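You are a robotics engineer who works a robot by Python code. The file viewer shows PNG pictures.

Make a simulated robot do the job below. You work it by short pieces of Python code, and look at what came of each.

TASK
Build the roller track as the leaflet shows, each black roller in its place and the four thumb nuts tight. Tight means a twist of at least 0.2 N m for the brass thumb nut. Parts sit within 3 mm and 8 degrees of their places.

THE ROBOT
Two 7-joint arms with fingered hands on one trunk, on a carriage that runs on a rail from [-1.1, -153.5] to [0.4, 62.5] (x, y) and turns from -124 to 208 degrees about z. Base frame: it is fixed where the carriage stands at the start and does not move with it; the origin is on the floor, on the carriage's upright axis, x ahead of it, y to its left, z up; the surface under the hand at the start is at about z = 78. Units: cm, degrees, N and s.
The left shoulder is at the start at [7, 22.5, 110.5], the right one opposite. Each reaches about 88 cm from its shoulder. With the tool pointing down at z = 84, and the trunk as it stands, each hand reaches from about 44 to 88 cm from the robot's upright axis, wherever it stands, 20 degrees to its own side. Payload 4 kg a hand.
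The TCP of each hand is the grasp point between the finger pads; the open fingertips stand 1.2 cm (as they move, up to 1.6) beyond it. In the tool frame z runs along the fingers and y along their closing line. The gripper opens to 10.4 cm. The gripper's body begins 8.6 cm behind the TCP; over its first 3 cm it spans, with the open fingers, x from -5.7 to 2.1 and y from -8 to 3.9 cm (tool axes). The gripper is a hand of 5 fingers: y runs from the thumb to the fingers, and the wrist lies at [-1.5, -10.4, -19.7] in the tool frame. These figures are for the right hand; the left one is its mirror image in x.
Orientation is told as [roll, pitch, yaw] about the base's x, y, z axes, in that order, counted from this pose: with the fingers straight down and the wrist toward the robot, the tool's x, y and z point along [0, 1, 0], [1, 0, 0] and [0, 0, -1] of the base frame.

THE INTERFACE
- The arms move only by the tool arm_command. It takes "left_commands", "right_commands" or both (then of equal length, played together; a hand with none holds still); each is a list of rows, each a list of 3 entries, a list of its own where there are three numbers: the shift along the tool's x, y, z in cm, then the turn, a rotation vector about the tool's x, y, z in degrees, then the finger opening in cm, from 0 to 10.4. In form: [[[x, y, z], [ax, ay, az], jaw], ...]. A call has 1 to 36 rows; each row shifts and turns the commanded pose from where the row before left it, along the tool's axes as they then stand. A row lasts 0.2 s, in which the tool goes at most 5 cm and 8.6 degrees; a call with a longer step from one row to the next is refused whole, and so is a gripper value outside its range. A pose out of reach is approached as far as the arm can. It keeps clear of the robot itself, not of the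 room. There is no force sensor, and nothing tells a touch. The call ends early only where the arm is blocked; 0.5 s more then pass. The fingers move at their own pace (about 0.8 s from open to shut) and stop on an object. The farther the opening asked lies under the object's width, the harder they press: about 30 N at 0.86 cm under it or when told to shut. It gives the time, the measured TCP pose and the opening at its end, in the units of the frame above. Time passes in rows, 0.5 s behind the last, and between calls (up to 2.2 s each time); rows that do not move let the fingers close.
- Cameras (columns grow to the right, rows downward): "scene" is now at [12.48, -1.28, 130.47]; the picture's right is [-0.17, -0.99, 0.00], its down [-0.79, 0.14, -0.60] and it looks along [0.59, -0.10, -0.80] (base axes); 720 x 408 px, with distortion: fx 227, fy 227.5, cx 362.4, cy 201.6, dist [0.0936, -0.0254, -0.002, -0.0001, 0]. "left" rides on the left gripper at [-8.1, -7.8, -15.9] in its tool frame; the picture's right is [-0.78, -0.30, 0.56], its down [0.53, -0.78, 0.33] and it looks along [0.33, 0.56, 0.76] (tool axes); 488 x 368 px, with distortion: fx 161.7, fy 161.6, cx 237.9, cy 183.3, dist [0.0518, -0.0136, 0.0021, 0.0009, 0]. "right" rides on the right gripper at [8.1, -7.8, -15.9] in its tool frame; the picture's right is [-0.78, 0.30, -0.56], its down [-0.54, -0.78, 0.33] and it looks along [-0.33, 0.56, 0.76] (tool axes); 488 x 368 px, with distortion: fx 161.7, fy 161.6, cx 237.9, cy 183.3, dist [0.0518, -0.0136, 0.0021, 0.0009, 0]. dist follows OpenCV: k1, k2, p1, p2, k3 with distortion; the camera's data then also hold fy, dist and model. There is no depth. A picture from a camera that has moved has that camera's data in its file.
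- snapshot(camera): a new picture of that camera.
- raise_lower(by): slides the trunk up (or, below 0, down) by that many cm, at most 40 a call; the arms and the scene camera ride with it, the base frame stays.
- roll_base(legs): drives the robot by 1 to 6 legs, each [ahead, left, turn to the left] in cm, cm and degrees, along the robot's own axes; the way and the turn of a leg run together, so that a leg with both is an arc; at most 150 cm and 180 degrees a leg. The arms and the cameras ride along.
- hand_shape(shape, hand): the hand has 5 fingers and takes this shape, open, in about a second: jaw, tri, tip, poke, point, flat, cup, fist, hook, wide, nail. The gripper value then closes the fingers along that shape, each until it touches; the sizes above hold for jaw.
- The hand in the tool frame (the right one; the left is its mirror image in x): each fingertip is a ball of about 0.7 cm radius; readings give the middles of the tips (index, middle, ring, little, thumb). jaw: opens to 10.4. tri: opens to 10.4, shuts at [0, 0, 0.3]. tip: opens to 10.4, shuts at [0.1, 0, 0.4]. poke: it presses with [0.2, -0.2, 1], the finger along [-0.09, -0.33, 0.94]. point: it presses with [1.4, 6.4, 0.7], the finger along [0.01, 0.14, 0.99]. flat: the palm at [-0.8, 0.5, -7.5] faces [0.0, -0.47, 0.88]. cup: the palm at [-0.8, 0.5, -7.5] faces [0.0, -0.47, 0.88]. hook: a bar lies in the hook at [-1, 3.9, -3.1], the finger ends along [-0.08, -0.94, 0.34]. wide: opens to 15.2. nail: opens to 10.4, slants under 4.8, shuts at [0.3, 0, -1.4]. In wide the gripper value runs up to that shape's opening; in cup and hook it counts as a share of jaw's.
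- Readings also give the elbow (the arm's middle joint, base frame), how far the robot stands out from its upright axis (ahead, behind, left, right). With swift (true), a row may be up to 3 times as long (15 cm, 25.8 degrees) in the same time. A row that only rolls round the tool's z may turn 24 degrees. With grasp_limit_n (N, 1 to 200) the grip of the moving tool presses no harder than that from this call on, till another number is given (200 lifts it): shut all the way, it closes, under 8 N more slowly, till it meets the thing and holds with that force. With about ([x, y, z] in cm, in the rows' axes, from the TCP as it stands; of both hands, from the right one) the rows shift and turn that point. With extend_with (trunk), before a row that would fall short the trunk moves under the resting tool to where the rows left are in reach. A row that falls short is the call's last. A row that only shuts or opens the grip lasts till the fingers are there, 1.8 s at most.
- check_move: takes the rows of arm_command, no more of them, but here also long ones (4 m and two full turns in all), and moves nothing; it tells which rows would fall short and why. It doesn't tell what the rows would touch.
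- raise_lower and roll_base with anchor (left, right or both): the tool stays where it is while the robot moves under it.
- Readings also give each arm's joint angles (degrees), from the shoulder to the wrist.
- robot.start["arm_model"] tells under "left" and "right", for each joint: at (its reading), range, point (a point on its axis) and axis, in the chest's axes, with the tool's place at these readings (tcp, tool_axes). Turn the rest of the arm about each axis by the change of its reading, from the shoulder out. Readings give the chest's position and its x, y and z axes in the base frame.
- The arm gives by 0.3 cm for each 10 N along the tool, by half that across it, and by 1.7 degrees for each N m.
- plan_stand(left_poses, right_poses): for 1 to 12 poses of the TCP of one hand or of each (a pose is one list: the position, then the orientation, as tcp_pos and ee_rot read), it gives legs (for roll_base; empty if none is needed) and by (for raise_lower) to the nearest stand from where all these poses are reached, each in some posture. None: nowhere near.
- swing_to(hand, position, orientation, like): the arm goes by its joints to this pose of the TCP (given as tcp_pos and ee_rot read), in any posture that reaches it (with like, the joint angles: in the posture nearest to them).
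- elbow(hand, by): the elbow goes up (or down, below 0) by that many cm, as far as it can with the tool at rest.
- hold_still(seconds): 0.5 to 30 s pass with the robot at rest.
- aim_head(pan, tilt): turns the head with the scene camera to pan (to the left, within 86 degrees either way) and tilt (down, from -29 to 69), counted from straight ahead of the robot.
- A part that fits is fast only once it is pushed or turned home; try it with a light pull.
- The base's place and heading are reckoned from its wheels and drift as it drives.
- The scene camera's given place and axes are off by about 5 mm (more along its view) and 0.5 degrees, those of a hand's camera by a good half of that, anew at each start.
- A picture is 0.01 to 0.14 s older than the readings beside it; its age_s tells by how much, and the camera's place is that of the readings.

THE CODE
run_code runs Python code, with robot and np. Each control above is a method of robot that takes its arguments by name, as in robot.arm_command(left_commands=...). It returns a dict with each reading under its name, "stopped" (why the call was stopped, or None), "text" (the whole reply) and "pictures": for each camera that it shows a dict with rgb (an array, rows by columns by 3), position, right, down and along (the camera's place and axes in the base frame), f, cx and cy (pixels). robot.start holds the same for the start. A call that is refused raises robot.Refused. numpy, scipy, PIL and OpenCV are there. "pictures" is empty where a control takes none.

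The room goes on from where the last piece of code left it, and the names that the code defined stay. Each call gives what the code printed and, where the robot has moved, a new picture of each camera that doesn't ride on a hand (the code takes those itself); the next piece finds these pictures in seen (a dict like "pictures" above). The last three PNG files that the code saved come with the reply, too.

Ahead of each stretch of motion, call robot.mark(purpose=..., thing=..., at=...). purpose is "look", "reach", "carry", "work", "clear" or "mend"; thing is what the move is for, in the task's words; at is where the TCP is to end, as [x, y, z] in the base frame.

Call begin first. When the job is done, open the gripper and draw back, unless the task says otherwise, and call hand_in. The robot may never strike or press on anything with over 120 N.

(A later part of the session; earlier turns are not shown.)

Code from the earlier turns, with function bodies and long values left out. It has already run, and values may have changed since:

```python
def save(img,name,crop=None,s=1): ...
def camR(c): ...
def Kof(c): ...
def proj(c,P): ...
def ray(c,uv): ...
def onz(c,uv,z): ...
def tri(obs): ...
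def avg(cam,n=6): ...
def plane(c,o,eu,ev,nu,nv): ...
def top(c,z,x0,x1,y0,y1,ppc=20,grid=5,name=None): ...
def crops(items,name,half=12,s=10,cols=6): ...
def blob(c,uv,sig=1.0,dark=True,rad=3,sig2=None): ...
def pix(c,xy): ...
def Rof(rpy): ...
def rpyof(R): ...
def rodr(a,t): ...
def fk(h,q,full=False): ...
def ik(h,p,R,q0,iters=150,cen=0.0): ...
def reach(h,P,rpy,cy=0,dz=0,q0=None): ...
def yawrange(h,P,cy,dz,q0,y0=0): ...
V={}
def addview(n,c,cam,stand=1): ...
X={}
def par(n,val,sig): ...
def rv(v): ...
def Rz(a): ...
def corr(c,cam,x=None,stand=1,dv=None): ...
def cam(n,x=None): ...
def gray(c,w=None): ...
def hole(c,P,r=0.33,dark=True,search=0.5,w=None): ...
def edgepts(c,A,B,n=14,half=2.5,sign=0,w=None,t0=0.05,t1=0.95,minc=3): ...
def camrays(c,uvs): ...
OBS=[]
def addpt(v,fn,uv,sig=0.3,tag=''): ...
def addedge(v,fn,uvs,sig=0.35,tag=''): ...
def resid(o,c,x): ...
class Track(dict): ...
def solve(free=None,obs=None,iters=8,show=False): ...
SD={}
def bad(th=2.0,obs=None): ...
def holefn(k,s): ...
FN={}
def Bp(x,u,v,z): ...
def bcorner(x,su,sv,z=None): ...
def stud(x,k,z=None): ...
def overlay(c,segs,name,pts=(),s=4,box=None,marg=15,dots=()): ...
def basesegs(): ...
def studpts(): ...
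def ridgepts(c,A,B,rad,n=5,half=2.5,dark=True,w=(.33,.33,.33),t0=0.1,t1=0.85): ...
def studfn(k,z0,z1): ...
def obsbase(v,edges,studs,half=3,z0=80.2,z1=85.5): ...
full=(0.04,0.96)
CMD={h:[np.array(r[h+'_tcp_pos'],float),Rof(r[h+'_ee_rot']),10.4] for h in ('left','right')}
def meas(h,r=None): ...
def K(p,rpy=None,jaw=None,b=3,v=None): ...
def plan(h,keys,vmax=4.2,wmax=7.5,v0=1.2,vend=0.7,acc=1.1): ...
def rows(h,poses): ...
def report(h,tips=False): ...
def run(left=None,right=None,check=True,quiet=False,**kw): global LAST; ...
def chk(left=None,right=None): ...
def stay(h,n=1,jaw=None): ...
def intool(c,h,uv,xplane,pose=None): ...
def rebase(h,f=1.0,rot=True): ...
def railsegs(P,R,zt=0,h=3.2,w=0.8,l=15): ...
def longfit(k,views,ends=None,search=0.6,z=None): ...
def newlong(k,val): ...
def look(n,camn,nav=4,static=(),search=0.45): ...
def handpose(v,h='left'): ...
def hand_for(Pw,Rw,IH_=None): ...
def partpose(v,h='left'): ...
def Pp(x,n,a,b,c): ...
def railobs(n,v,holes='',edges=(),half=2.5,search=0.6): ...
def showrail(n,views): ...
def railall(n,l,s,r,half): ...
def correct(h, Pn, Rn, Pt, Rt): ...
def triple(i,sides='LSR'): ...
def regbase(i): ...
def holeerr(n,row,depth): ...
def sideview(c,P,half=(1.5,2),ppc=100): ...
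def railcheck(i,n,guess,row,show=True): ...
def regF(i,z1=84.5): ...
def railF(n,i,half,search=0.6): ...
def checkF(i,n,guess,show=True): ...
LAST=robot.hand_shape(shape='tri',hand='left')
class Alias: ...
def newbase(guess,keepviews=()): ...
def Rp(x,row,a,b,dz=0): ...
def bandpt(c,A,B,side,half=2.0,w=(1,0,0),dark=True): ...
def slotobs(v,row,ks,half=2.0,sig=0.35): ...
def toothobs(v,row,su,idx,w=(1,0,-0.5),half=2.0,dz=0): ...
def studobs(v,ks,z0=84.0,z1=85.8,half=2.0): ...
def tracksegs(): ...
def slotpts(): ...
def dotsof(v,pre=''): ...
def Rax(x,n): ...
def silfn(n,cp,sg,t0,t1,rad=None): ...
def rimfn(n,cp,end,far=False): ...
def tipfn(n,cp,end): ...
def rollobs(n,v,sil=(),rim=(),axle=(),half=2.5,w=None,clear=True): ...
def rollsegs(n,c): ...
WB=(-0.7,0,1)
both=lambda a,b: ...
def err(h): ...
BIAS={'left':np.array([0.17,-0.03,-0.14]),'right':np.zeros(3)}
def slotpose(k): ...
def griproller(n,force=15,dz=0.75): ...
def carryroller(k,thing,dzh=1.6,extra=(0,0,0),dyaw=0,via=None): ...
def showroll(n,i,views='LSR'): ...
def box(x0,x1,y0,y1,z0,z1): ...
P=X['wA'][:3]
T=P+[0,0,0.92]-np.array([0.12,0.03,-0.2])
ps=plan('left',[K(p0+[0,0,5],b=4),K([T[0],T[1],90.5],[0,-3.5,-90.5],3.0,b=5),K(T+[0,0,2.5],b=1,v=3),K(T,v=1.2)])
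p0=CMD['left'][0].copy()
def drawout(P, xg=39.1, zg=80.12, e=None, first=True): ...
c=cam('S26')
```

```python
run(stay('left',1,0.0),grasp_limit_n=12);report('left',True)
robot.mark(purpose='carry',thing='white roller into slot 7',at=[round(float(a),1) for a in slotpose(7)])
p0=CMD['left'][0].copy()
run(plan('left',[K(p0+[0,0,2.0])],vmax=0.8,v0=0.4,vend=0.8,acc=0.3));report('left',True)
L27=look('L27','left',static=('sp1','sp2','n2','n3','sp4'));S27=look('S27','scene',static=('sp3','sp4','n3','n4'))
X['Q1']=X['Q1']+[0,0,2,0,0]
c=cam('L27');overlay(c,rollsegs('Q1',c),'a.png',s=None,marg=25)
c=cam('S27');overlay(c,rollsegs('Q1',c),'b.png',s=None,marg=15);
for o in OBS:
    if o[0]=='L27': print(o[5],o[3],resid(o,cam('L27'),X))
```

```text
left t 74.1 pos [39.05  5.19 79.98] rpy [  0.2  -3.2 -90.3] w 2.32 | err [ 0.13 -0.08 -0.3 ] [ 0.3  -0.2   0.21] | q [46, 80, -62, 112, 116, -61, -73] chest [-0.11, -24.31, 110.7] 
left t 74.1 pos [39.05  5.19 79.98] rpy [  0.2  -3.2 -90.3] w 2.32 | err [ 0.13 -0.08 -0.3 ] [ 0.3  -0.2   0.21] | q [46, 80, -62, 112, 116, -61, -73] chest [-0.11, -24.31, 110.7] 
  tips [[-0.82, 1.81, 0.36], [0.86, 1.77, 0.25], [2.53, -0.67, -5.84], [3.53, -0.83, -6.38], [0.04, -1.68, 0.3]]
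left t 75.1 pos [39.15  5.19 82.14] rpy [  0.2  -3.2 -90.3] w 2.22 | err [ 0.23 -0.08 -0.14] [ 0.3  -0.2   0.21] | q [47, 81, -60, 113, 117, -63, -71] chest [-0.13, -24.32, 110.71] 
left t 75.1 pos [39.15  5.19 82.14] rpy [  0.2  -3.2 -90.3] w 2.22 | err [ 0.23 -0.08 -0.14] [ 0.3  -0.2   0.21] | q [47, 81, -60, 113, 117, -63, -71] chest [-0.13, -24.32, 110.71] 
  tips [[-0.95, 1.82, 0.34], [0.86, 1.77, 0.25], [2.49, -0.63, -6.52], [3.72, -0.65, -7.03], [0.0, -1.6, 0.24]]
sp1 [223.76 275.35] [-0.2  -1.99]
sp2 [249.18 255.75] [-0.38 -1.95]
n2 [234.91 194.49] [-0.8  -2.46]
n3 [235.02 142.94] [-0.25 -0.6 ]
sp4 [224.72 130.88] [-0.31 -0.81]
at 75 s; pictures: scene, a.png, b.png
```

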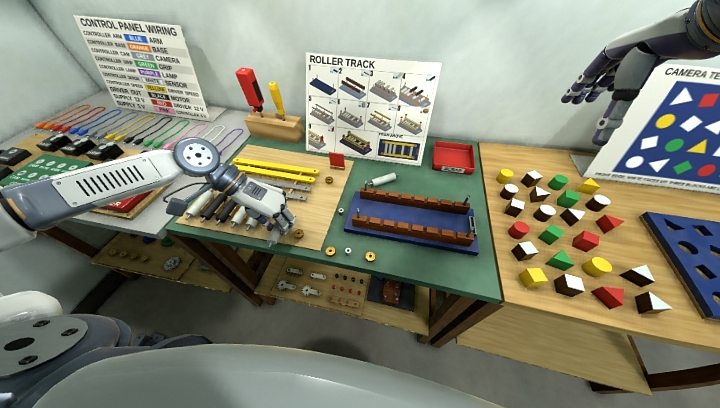

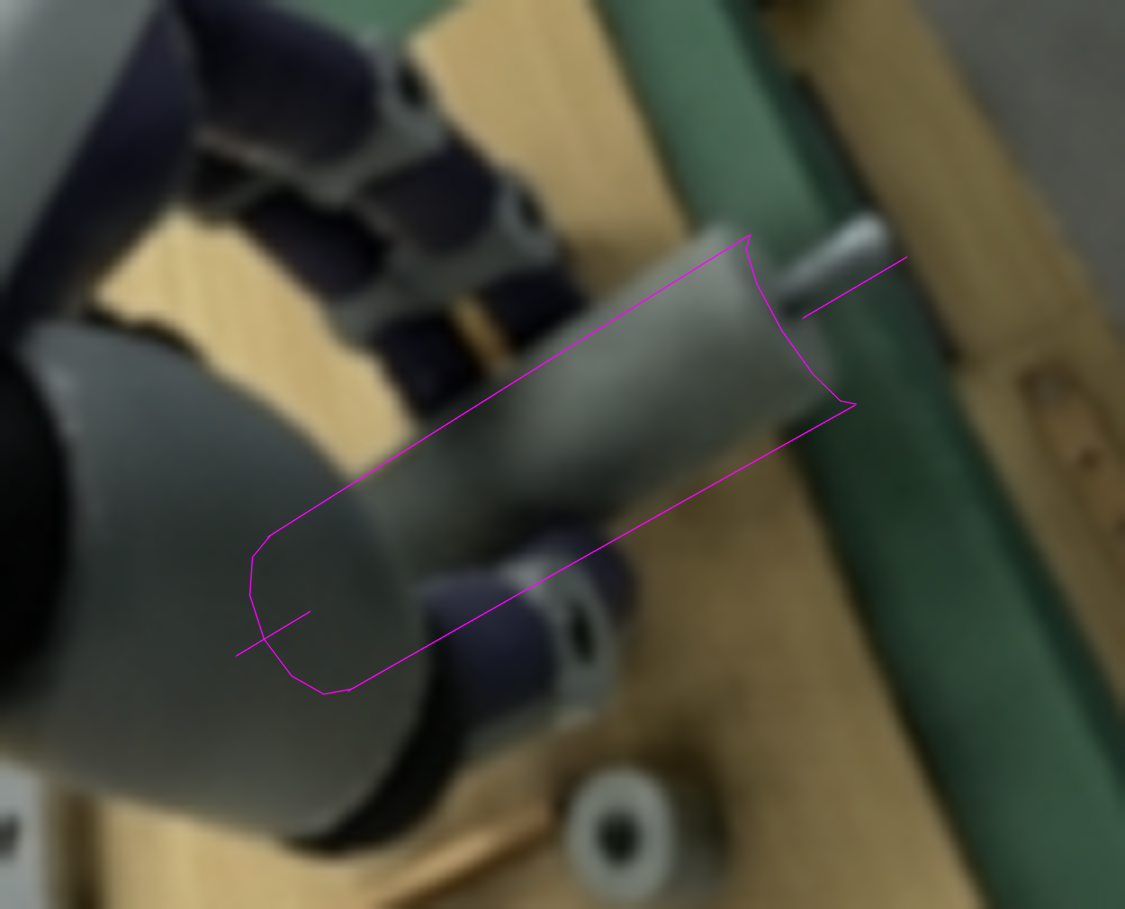

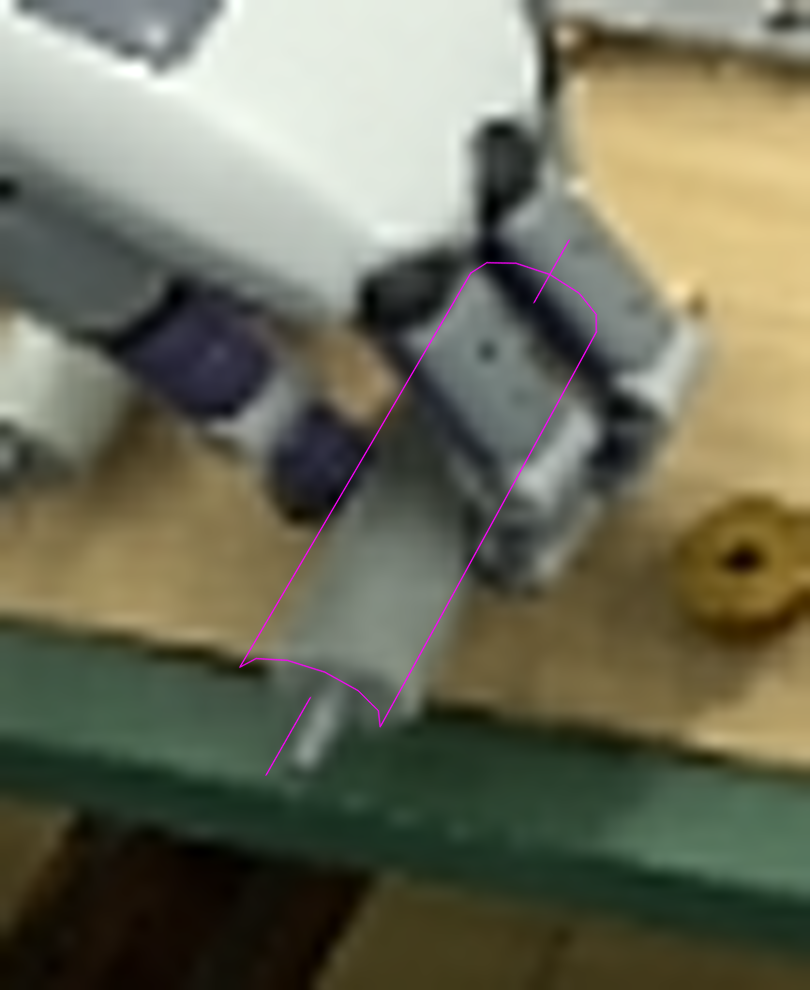

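```python
OBS[:]=[o for o in OBS if o[0][1:] not in('26','27')]
def carryroller(k,thing,dzh=1.5,extra=(0,0,0),dyaw=0,pitch=-3.5,hi=90.3):
    T=slotpose(k)+[0,0,dzh+0.05]+np.array(extra)-np.array([0.2,-0.1,-0.13]);yaw=-90+X['base'][2]+dyaw
    robot.mark(purpose='carry',thing=thing,at=[round(float(a),1) for a in slotpose(k)])
    p0=CMD['left'][0].copy()
    ps=plan('left',[K([p0[0]+1,p0[1]-1,hi],b=5,v=2.8),K([T[0],T[1],hi+0.5],[0,pitch,yaw],b=4.5),K(T)],vmax=4,acc=0.9,v0=0.8)
    assert 'every row is in reach' in chk(ps)
    run(ps);report('left',True)
carryroller(7,'white roller into slot 7',extra=(0,0.1,0),dyaw=-2)
triple(28)
p,R=handpose('L28');par('Q1',np.r_[p+[0,-0.1,-0.05],X['base'][2],0],[.5,.5,.15,5,2]);showroll('Q1',28)
```

```text
18 rows: every row is in reach
left fingertips at the last pose, as now bent (base frame): [[50.0, -40.2, 85.0], [51.8, -40.1, 85.0], [53.4, -37.5, 91.6], [54.6, -37.5, 92.1], [51.0, -36.8, 84.9]]
left t 79.1 pos [ 51.07 -38.46  85.18] rpy [  0.   -3.4 -91.4] w 2.22 | err [ 0.26 -0.09 -0.07] [ 0.1  -0.    0.01] | q [72, 9, -75, 81, 87, -62, -27] chest [-0.19, -24.34, 110.38] 
left t 79.1 pos [ 51.07 -38.46  85.18] rpy [  0.   -3.4 -91.4] w 2.22 | err [ 0.26 -0.09 -0.07] [ 0.1  -0.    0.01] | q [72, 9, -75, 81, 87, -62, -27] chest [-0.19, -24.34, 110.38] 
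  tips [[-0.95, 1.82, 0.34], [0.86, 1.77, 0.25], [2.56, -0.42, -6.59], [3.81, -0.52, -7.1], [0.0, -1.6, 0.24]]
at 79 s; pictures: scene, a.png, b.png, c.png
```

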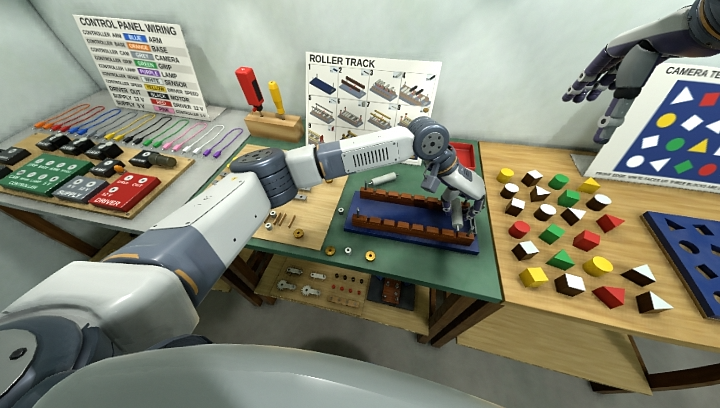

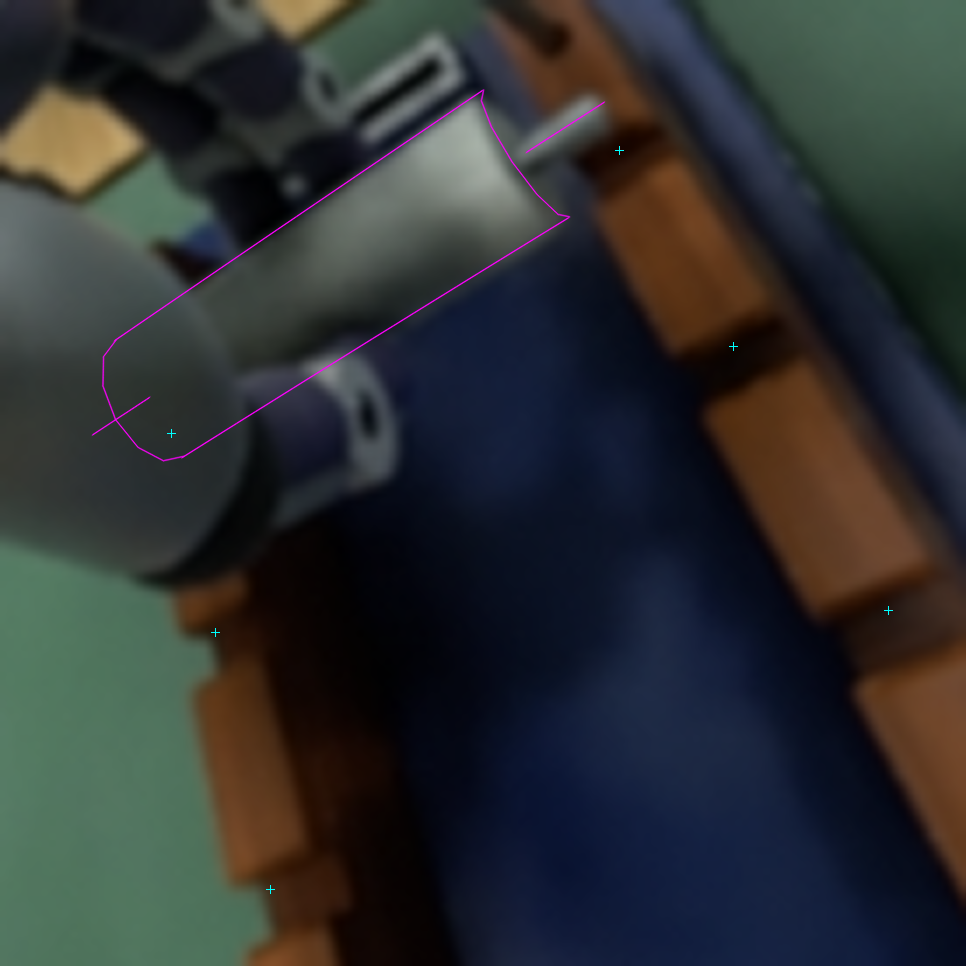

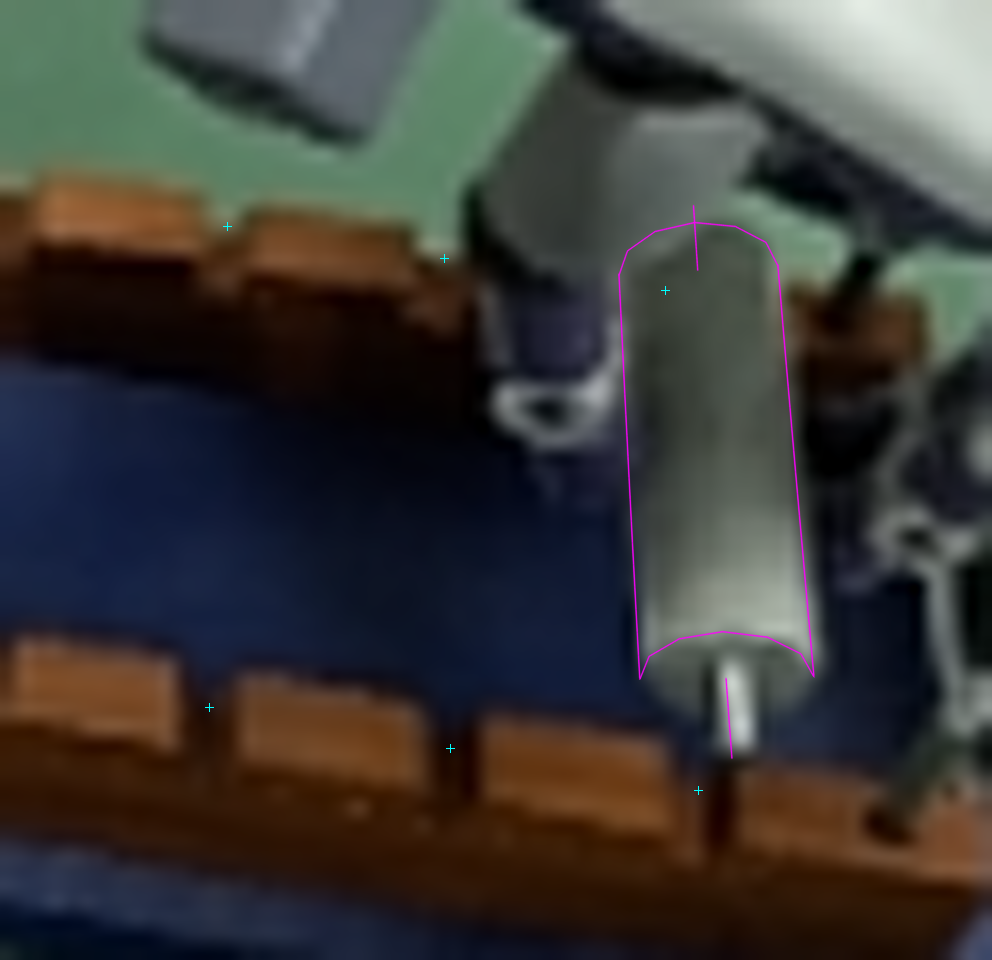

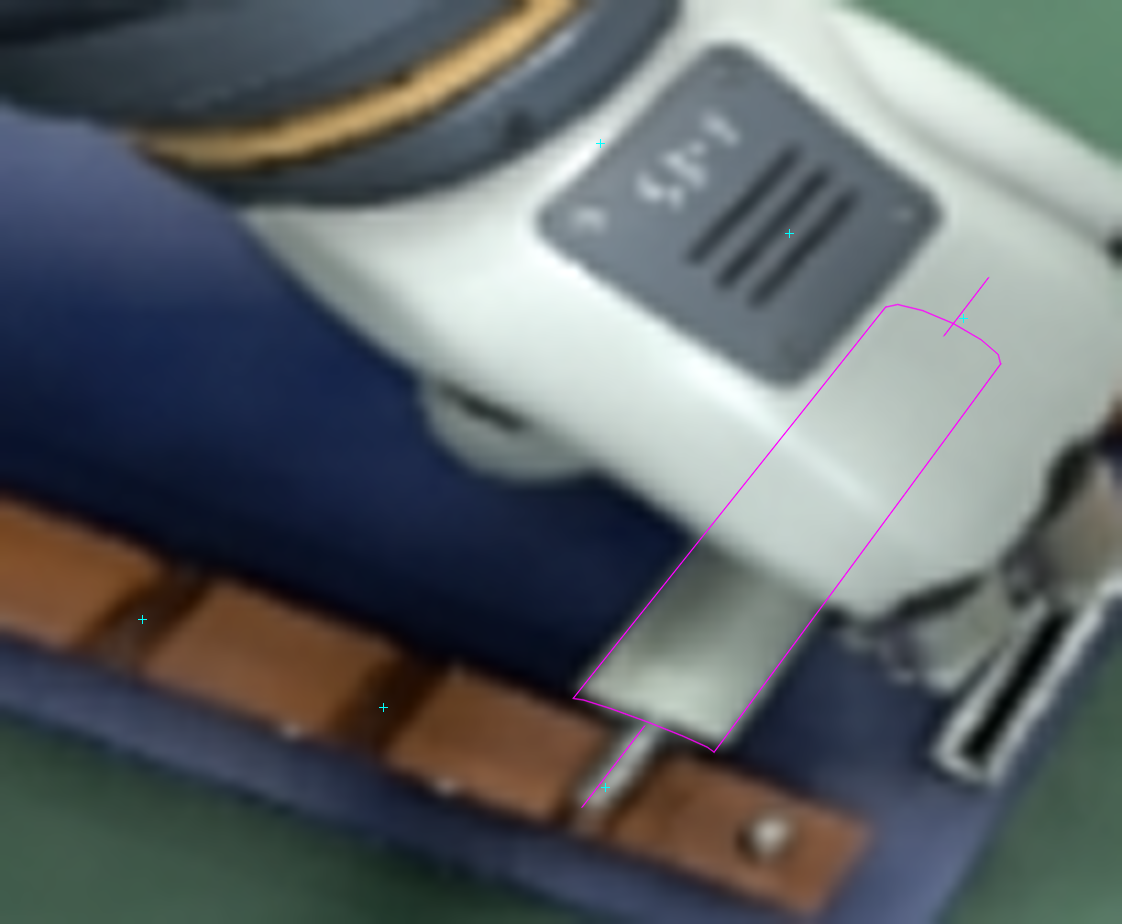

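```python
def regtrack(i,k,half=2.2):
    l,s,r_='L%d'%i,'S%d'%i,'R%d'%i
    OBS[:]=[o for o in OBS if not(o[0] in(l,s,r_) and o[5].startswith('B_'))]
    fr=[j for j in range(1,8) if j not in PLACED and j!=k]
    near=[j for j in fr if k-3<=j<=k+3]
    slotobs(l,-1,near,half);slotobs(l,1,[j for j in near if j<=k-2],half)
    ti=[j for j in range(8) if 7-j in (k-3,k-2,k-1,k+1,k+2)]
    toothobs(l,-1,1,ti,half=half,w=(1,0,-1));toothobs(l,1,1,[j for j in range(8) if 7-j in(k-3,k-2)],half=half,w=(1,-1,0))
    obsbase(s,dict(front=full),[],2)
    slotobs(s,-1,fr,2);toothobs(s,-1,-1,range(1,7),half=2)
    for kk in ('sp4','n3','n4'):
        if not any(o[0]==s and o[5]==kk for o in OBS): addpt(s,FN[kk],hole(cam(s),FN[kk](X),search=0.4),0.35,kk)
    if r_ in V:
        obsbase(r_,dict(front=(0.5,0.96),right=(0.02,0.25)),[],2);slotobs(r_,-1,[j for j in fr if j>=4],2);toothobs(r_,-1,1,[j for j in range(0,4) if j!=7-k and j!=8-k],half=2)
PLACED=[]
regtrack(28,7);solve();regtrack(28,7,1.6);solve();bad(2)
for k in ('base','z_rt','z_b','pitch','roff','W','m_left','v_L28','z_r'): print(k,X[k],SD[k])
def fitroll(n,i,k,useR=True,black=False):
    for half in (2.5,1.5):
        rollobs(n,'L%d'%i,[(1,-3.7,-2.0),(-1,-3.7,-2.0)],[-1],[-1],half=half)
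        rollobs(n,'S%d'%i,both(-3.7,-1.5),[-1],[-1],half=min(half,1.8))
        if useR: rollobs(n,'R%d'%i,both(-3.8,-2.9),[-1],[-1],half=min(half,2))
        solve(free=[n],obs=[o for o in OBS if o[5].startswith(n+'_')])
    P,d=Rax(X,n);print(X[n],SD[n]);rollerr(n,k)
def rollerr(n,k):
    P,d=Rax(X,n);Q=Rz(X['base'][2]).T
    print('front',Q@(P-5*d-Rp(X,-1,0,(4-k)*X['pitch'][0])),'back',Q@(P+5*d-Rp(X,1,0,(4-k)*X['pitch'][0])))
fitroll('Q1',28,7);showroll('Q1',28)
```

```text
rms 0.5 n 928
rms 0.5 n 932
S11 oldB_back [-0.1 -0.5 -0.6 -0.6 -0.8 -0.7  1.5 -1. ]
R18 oldB_back [1.2]
S1 bB_s-1 [1.1]
base [ 51.02 -27.77   0.64] [0.05 0.05 0.1 ]
z_rt [83.54] [0.07]
z_b [80.01] [0.06]
pitch [3.58] [0.01]
roff [-0.07 -0.02 -0.04 -0.  ] [0.03 0.03 0.03 0.03]
W [9.97] [0.03]
m_left [ 0.11 -0.13  0.38 -0.11  0.05 -0.12] [0.06 0.06 0.05 0.08 0.08 0.07]
v_L28 [-0.03 -0.05  0.03 -0.03 -0.01 -0.01] [0.05 0.05 0.05 0.08 0.08 0.07]
z_r [82.09] [0.05]
rms 0.95 n 16
rms 0.97 n 16
[ 51.18 -38.55  85.16   1.01   0.22] [0.05 0.09 0.11 1.21 1.46]
front [ 0.09 -0.05  1.6 ] back [ 0.09 -0.    1.64]
at 79 s; pictures: a.png, b.png, c.png
```

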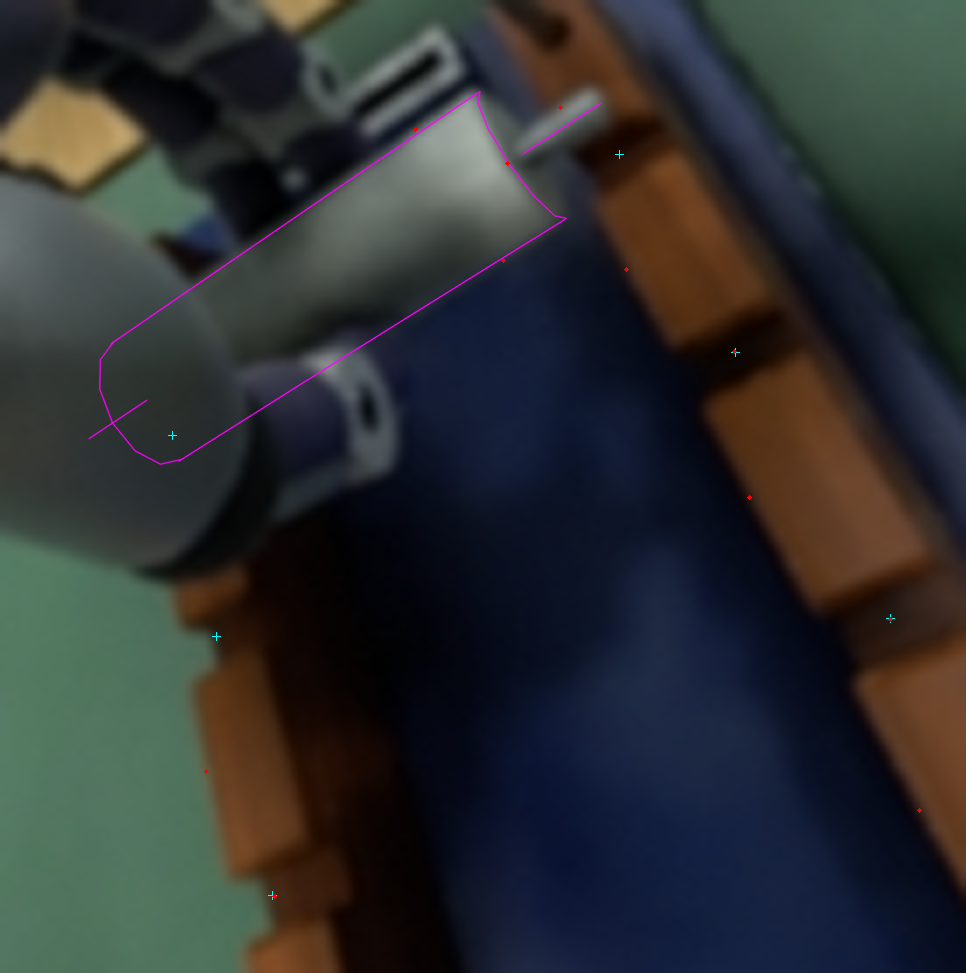

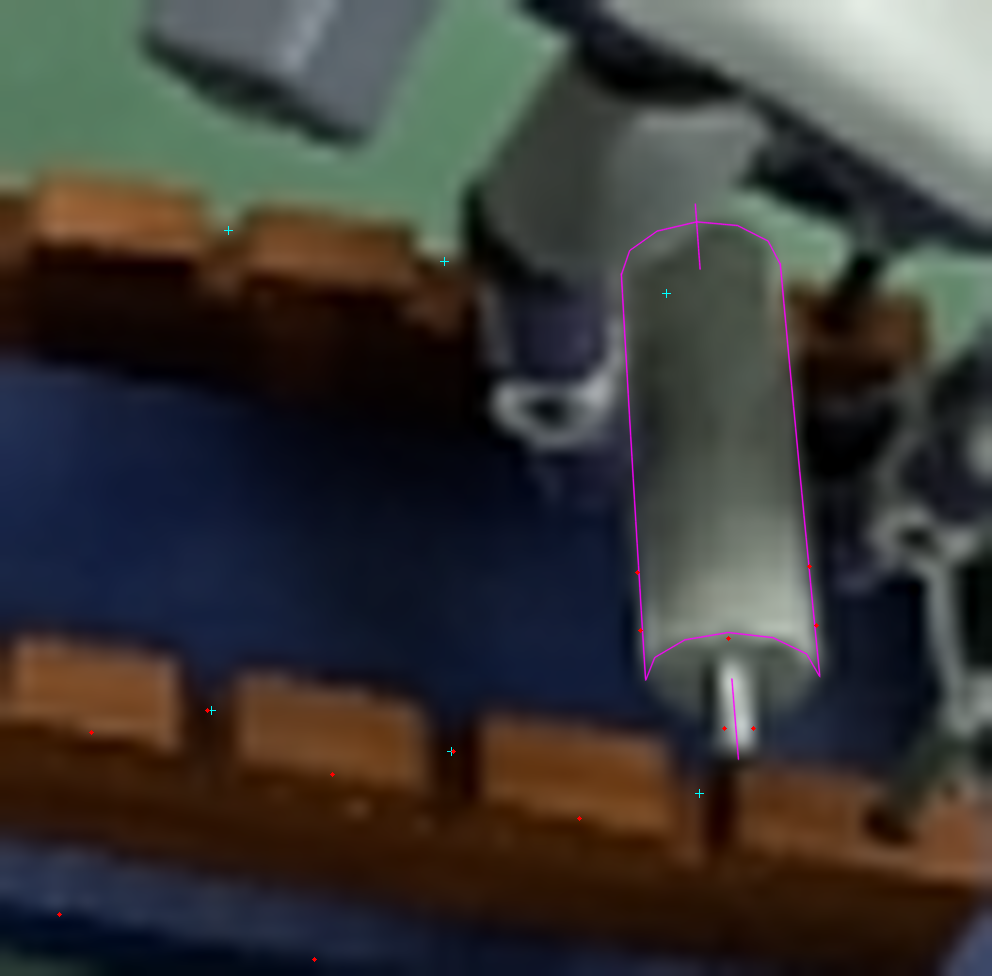

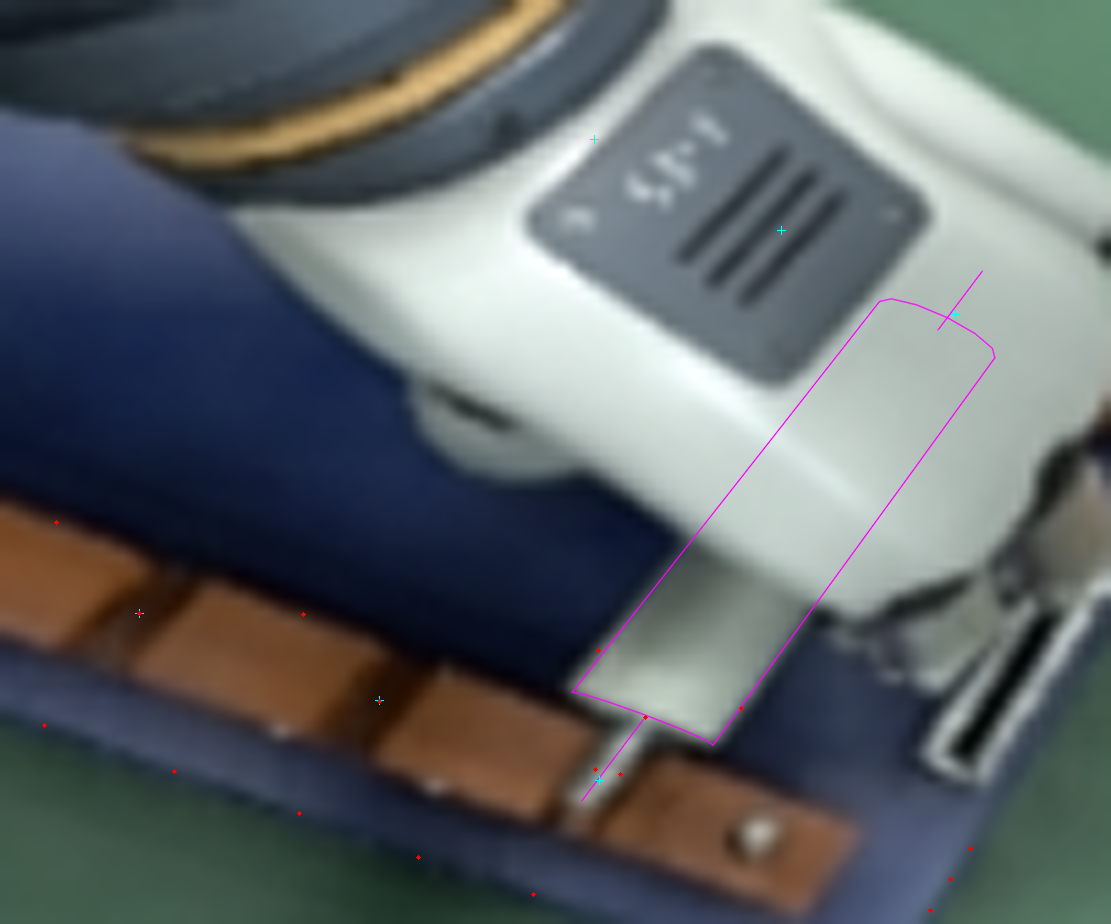

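```python
def fitroll(n,i,k,useR=True,black=False):
    for half in (2.5,1.5):
        rollobs(n,'L%d'%i,[(1,-3.7,-2.0),(-1,-3.7,-2.0),(SGL,-2.0,1.4)],[-1],[-1],half=half)
        rollobs(n,'S%d'%i,both(-3.7,-1.0)+[(SGS,-1,3.2)],[-1],[-1],half=min(half,1.8))
        if useR: rollobs(n,'R%d'%i,both(-3.8,-2.9),[-1],[-1],half=min(half,2))
        solve(free=[n],obs=[o for o in OBS if o[5].startswith(n+'_')])
    P,d=Rax(X,n);print(X[n],SD[n]);rollerr(n,k)
SGL=[sg for sg in (1,-1) if silfn('Q1',cam('L28')['position'],sg,0,1)(X)[0][1]<X['Q1'][1]][0];SGS=[sg for sg in (1,-1) if silfn('Q1',cam('S28')['position'],sg,0,1)(X)[0][1]<X['Q1'][1]][0]
fitroll('Q1',28,7)
def rollR(n): q=X[n];return Rz(q[3])@rv([0,-q[4],0])
def lowerroll(n,k,zend,gain_e=0.5):
    Pt=slotpose(k);Pt[2]=X['z_rt'][0]+0.75
    q=X[n];Rn=Rz(q[3])@rv([0,-q[4]*gain_e,0])
    pc,Rc=correct('left',q[:3],Rn,Pt,Rz(X['base'][2]))
    run(plan('left',[K(pc,Rc,b=0.15),K(pc+[0,0,zend-Pt[2]])],vmax=0.5,wmax=1.5,v0=0.35,vend=0.3));report('left',True)
lowerroll('Q1',7,82.95)
triple(29);p,R=handpose('L29');p_,R_=handpose('L28')
par('Q2',np.r_[p+X['Q1'][:3]-p_,X['base'][2],0],[.5,.5,.15,5,2]);regtrack(29,7);solve(free=['v_L29','v_S29','v_R29'],obs=[o for o in OBS if o[0][1:]=='29']);fitroll('Q2',29,7);showroll('Q2',29,'LS')
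```

```text
rms 0.88 n 22
rms 0.88 n 22
[ 51.17 -38.59  85.22   0.33   0.66] [0.04 0.05 0.09 0.78 1.32]
front [ 0.09 -0.03  1.62] back [ 0.09 -0.1   1.74]
left t 80.7 pos [ 50.87 -38.42  83.  ] rpy [  0.   -3.7 -91.2] w 2.17 | err [ 0.15 -0.12  0.02] [-0.2  -0.33 -0.1 ] | q [70, 9, -76, 81, 86, -60, -28] chest [-0.24, -24.35, 110.38] 
left t 80.7 pos [ 50.87 -38.42  83.  ] rpy [  0.   -3.7 -91.2] w 2.17 | err [ 0.15 -0.12  0.02] [-0.2  -0.33 -0.1 ] | q [70, 9, -76, 81, 86, -60, -28] chest [-0.24, -24.35, 110.38] 
  tips [[-0.75, 1.75, 0.29], [0.86, 1.77, 0.25], [2.56, -0.42, -6.59], [3.81, -0.52, -7.1], [0.0, -1.6, 0.24]]
rms 0.65 n 52
rms 0.8 n 22
rms 0.81 n 22
[ 51.   -38.48  83.06   0.28   0.39] [0.05 0.05 0.09 0.78 1.31]
front [-0.09  0.09 -0.51] back [-0.09  0.01 -0.44]
at 81 s; pictures: scene, a.png, b.png
```

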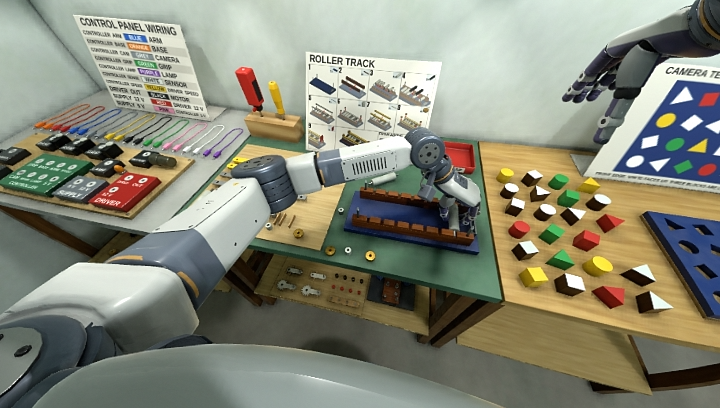

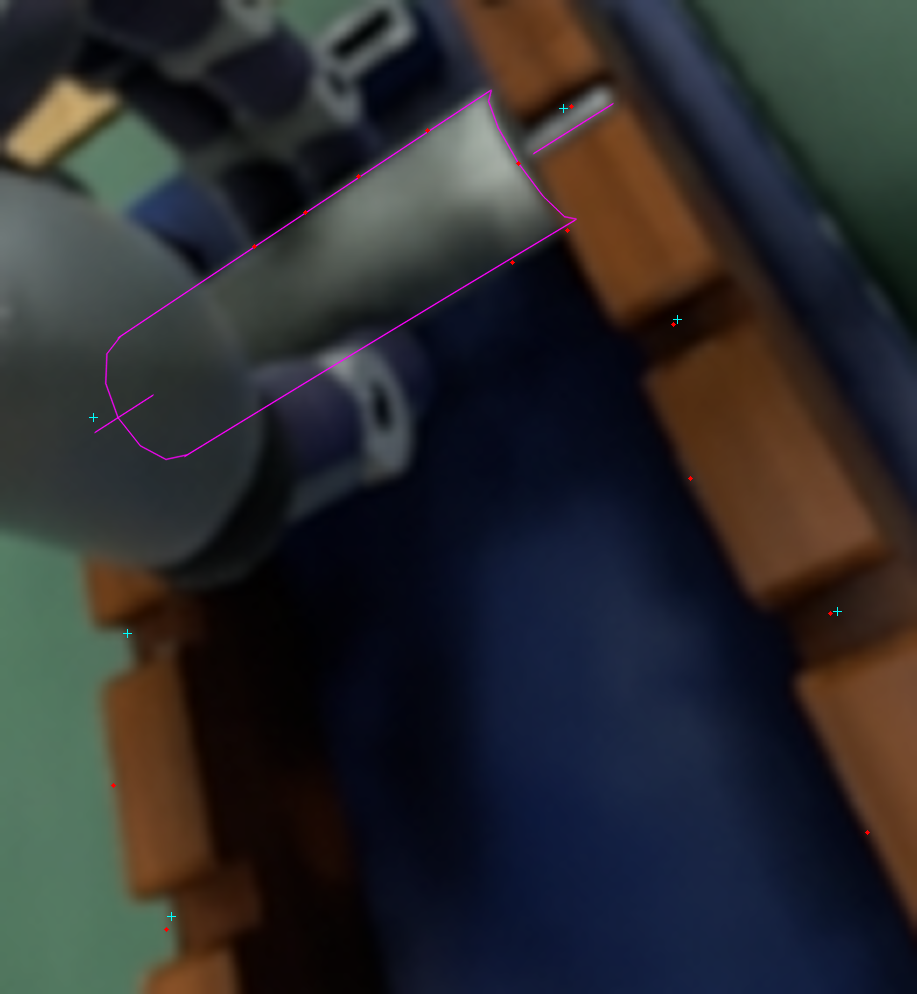

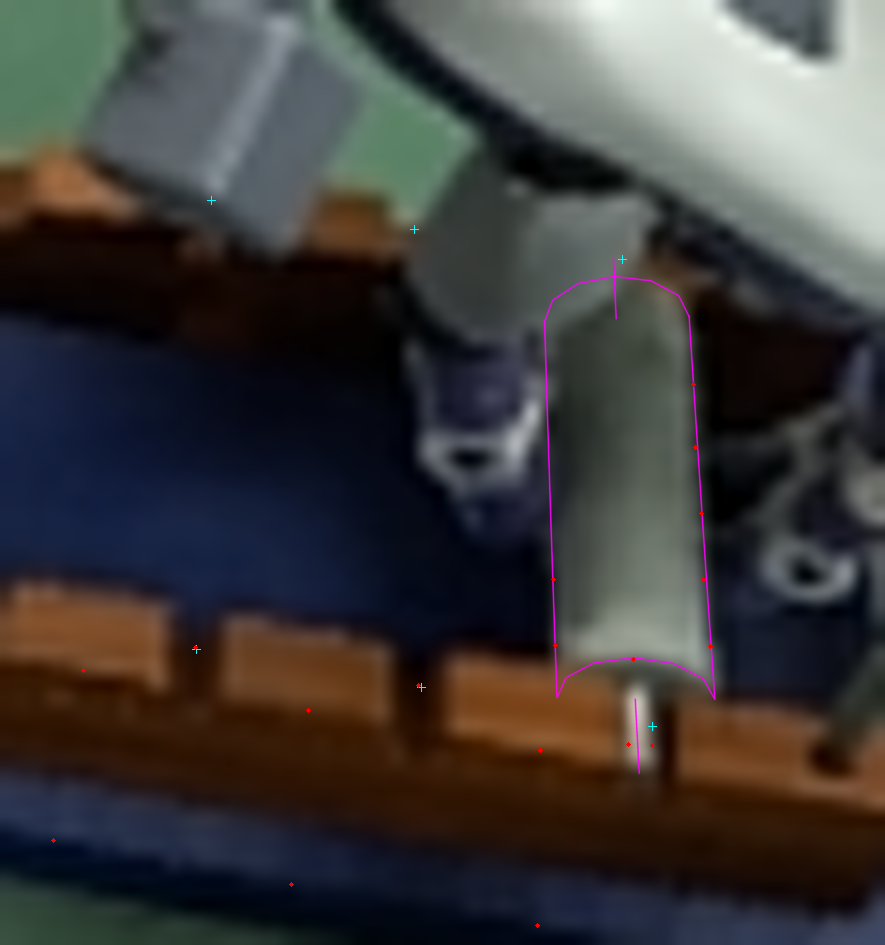

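```python
PLACED.append(7)
OBS[:]=[o for o in OBS if o[0][1:]!='29' and o[5][0]!='Q']
def toroller(n,thing,opn=3.0,shift=(0,0,0),release=True):
    p0=CMD['left'][0].copy();R_=CMD['left'][1];P=X[n][:3]
    if release:
        robot.mark(purpose='clear',thing='roller',at=[round(float(a),1) for a in p0+[0,0,7]])
        run([(p0+np.array(shift),R_,opn)],quiet=True);p0=CMD['left'][0].copy()
    robot.mark(purpose='reach',thing=thing,at=[round(float(a),1) for a in P+[0,0,1]])
    T=P+[0,-0.1,3.4]-np.array([0.18,-0.08,-0.17])
    ps=plan('left',[K([p0[0],p0[1],p0[2]+2.2],b=0.5,v=1.5),K([p0[0],p0[1],90.5],None,3.0,b=3),K([T[0],T[1],90.5],[0,-3.5,-90.4],3.0,b=5),K(T)],v0=0.7)
    assert 'every row is in reach' in chk(ps)
    run(ps)
def findroller(n,i):
    look('L%d'%i,'left');look('S%d'%i,'scene');old=X[n].copy();m='Q%d'%i
    par(m,old,[1,1,0.03,1.0,0.05]);w=WB if n[0]=='w' else (.33,.33,.33)
    for half in (3,1.8):
        rollobs(m,'L%d'%i,both(-3.8,-2.3),[-1] if n[0]=='w' else [],[-1],half=half,w=w)
        solve(free=[m],obs=[o for o in OBS if o[5].startswith(m+'_')])
    print(n,old,'->',X[m],SD[m])
    c=cam('L%d'%i);overlay(c,rollsegs(m,c),'a.png',s=None,marg=25,dots=dotsof('L%d'%i))
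    c=cam('S%d'%i);overlay(c,tracksegs()[-4:],'b.png',[],s=None,marg=20)
    OBS[:]=[o for o in OBS if o[0] not in('L%d'%i,'S%d'%i)]
    return m
toroller('wB','second white roller');m=findroller('wB',30)
```

```text
19 rows: every row is in reach
left fingertips at the last pose, as now bent (base frame): [[42.7, 11.7, 83.2], [44.4, 11.8, 83.2], [46.1, 14.8, 89.5], [47.3, 15.0, 90.0], [43.6, 16.1, 83.1]]
left t 86.6 pos [43.34 14.01 83.58] rpy [  0.2  -3.7 -90.4] w 3.17 | err [-0.01  0.12 -0.06] [-0.2  -0.2   0.01] | q [49, 79, -56, 95, 123, -76, -84] chest [-0.12, -24.27, 110.58] 
rms 1.47 n 5
rms 1.39 n 5
wB [43.53 13.91 80.07 -0.45 -0.  ] -> [43.39 14.07 80.07 -0.11 -0.  ] [0.04 0.07 0.03 0.88 0.05]
at 87 s; pictures: scene, a.png, b.png
```

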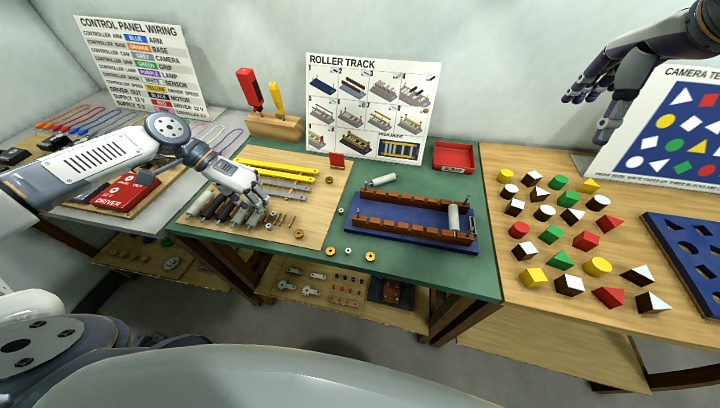

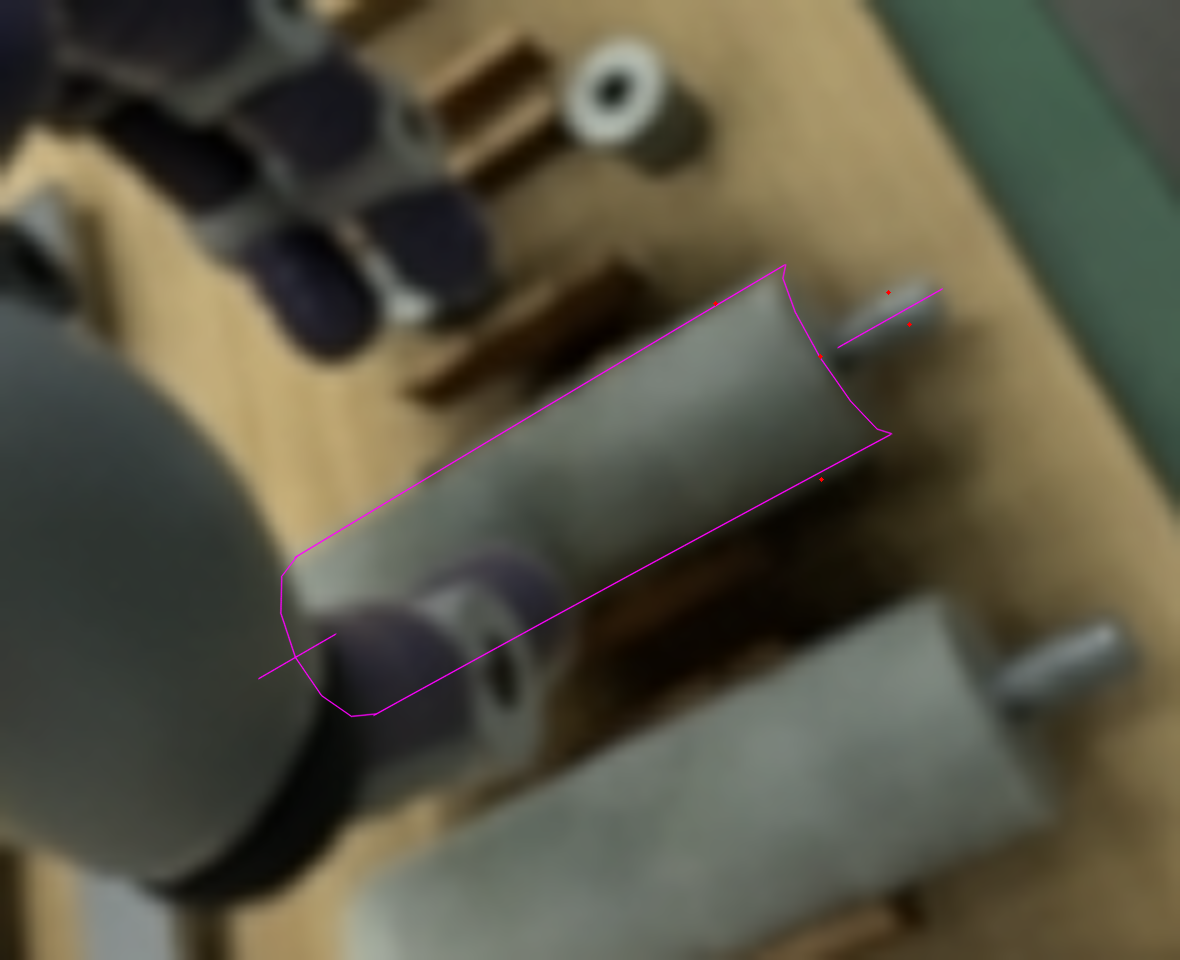

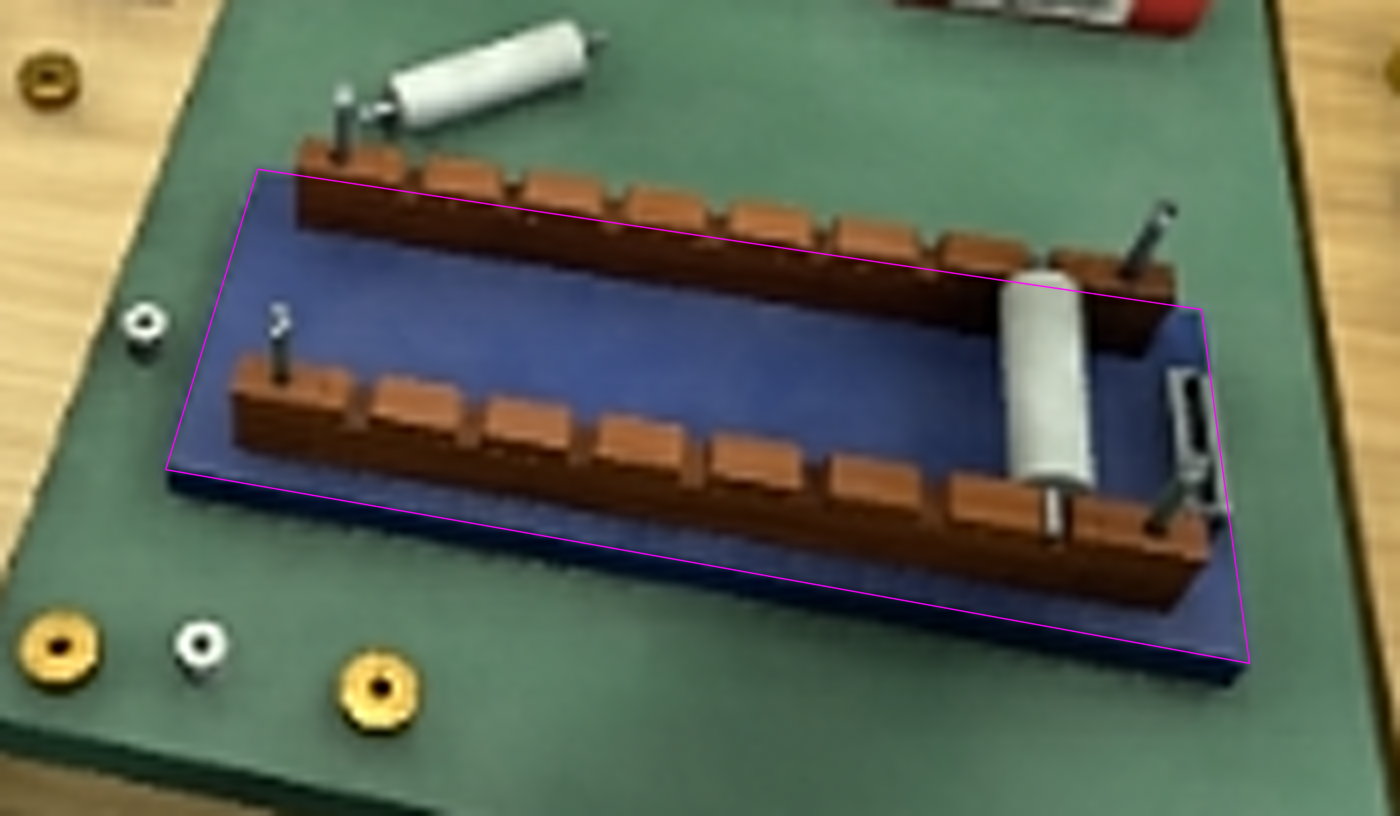

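```python
def takeroller(m,thing,k,**kw):
    P=X[m][:3].copy();robot.mark(purpose='work',thing=thing+': draw it out of its cradle',at=[39.1,round(P[1],1),80.1])
    drawout(P,e=0.4*err('left')+0.6*np.array([0.15,-0.05,-0.2]))
    assert meas('left')[0][2]<80.3
    run(stay('left',1,0.0),grasp_limit_n=12,quiet=True);w=LAST['left_grip_width'];print('width',w);assert w>1.9
    carryroller(k,thing+' into slot %d'%k,**kw)
def atslot(i,k,n,useR=True,off=(0.05,-0.1,0.0)):
    triple(i);p,R=handpose('L%d'%i);regtrack(i,k);solve(free=['v_L%d'%i,'v_S%d'%i,'v_R%d'%i],obs=[o for o in OBS if o[0][1:]==str(i)])
    par(n,np.r_[p+np.array(off),X['base'][2],0],[.5,.5,.15,5,2]);fitroll(n,i,k,useR);showroll(n,i)
takeroller(m,'white roller',5,extra=(-0.08,0.1,0),dyaw=-1.8)
atslot(31,5,'Q3')
```

```text
left t 90.8 pos [39.15 14.01 79.98] rpy [  0.2  -3.7 -90.4] w 2.92 | err [ 0.13  0.03 -0.28] [-0.2  -0.2   0.01] | q [42, 85, -58, 101, 126, -68, -89] chest [-0.11, -24.27, 110.58] 
left t 90.8 pos [39.15 14.01 79.98] rpy [  0.2  -3.7 -90.4] w 2.92 | err [ 0.13  0.03 -0.28] [-0.2  -0.2   0.01] | q [42, 85, -58, 101, 126, -68, -89] chest [-0.11, -24.27, 110.58] 
  tips [[-0.81, 2.05, 0.37], [0.91, 2.03, 0.21], [2.51, -0.74, -5.52], [3.78, -0.77, -6.12], [-0.03, -2.12, 0.21]]
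width 2.23
19 rows: every row is in reach
left fingertips at the last pose, as now bent (base frame): [[49.9, -32.9, 85.0], [51.7, -32.8, 85.0], [53.4, -30.1, 91.3], [54.5, -30.0, 91.8], [50.9, -29.5, 84.9]]
left t 96.5 pos [ 50.88 -31.17  85.35] rpy [  0.2  -3.7 -91. ] w 2.15 | err [ 0.15 -0.01  0.13] [-0.2  -0.2   0.17] | q [68, 20, -71, 90, 88, -64, -29] chest [-0.1, -24.28, 110.63] 
left t 96.5 pos [ 50.88 -31.17  85.35] rpy [  0.2  -3.7 -91. ] w 2.15 | err [ 0.15 -0.01  0.13] [-0.2  -0.2   0.17] | q [68, 20, -71, 90, 88, -64, -29] chest [-0.1, -24.28, 110.63] 
  tips [[-0.91, 1.77, 0.32], [0.97, 1.67, 0.24], [2.58, -0.5, -6.51], [3.69, -0.59, -7.1], [-0.02, -1.74, 0.2]]
rms 0.46 n 55
rms 1.73 n 20
rms 0.84 n 22
[ 51.15 -31.15  85.38  -0.69   0.67] [0.04 0.04 0.08 0.64 1.15]
front [0.15 0.33 1.78] back [0.14 0.08 1.9 ]
at 96 s; pictures: scene, a.png, b.png, c.png
```

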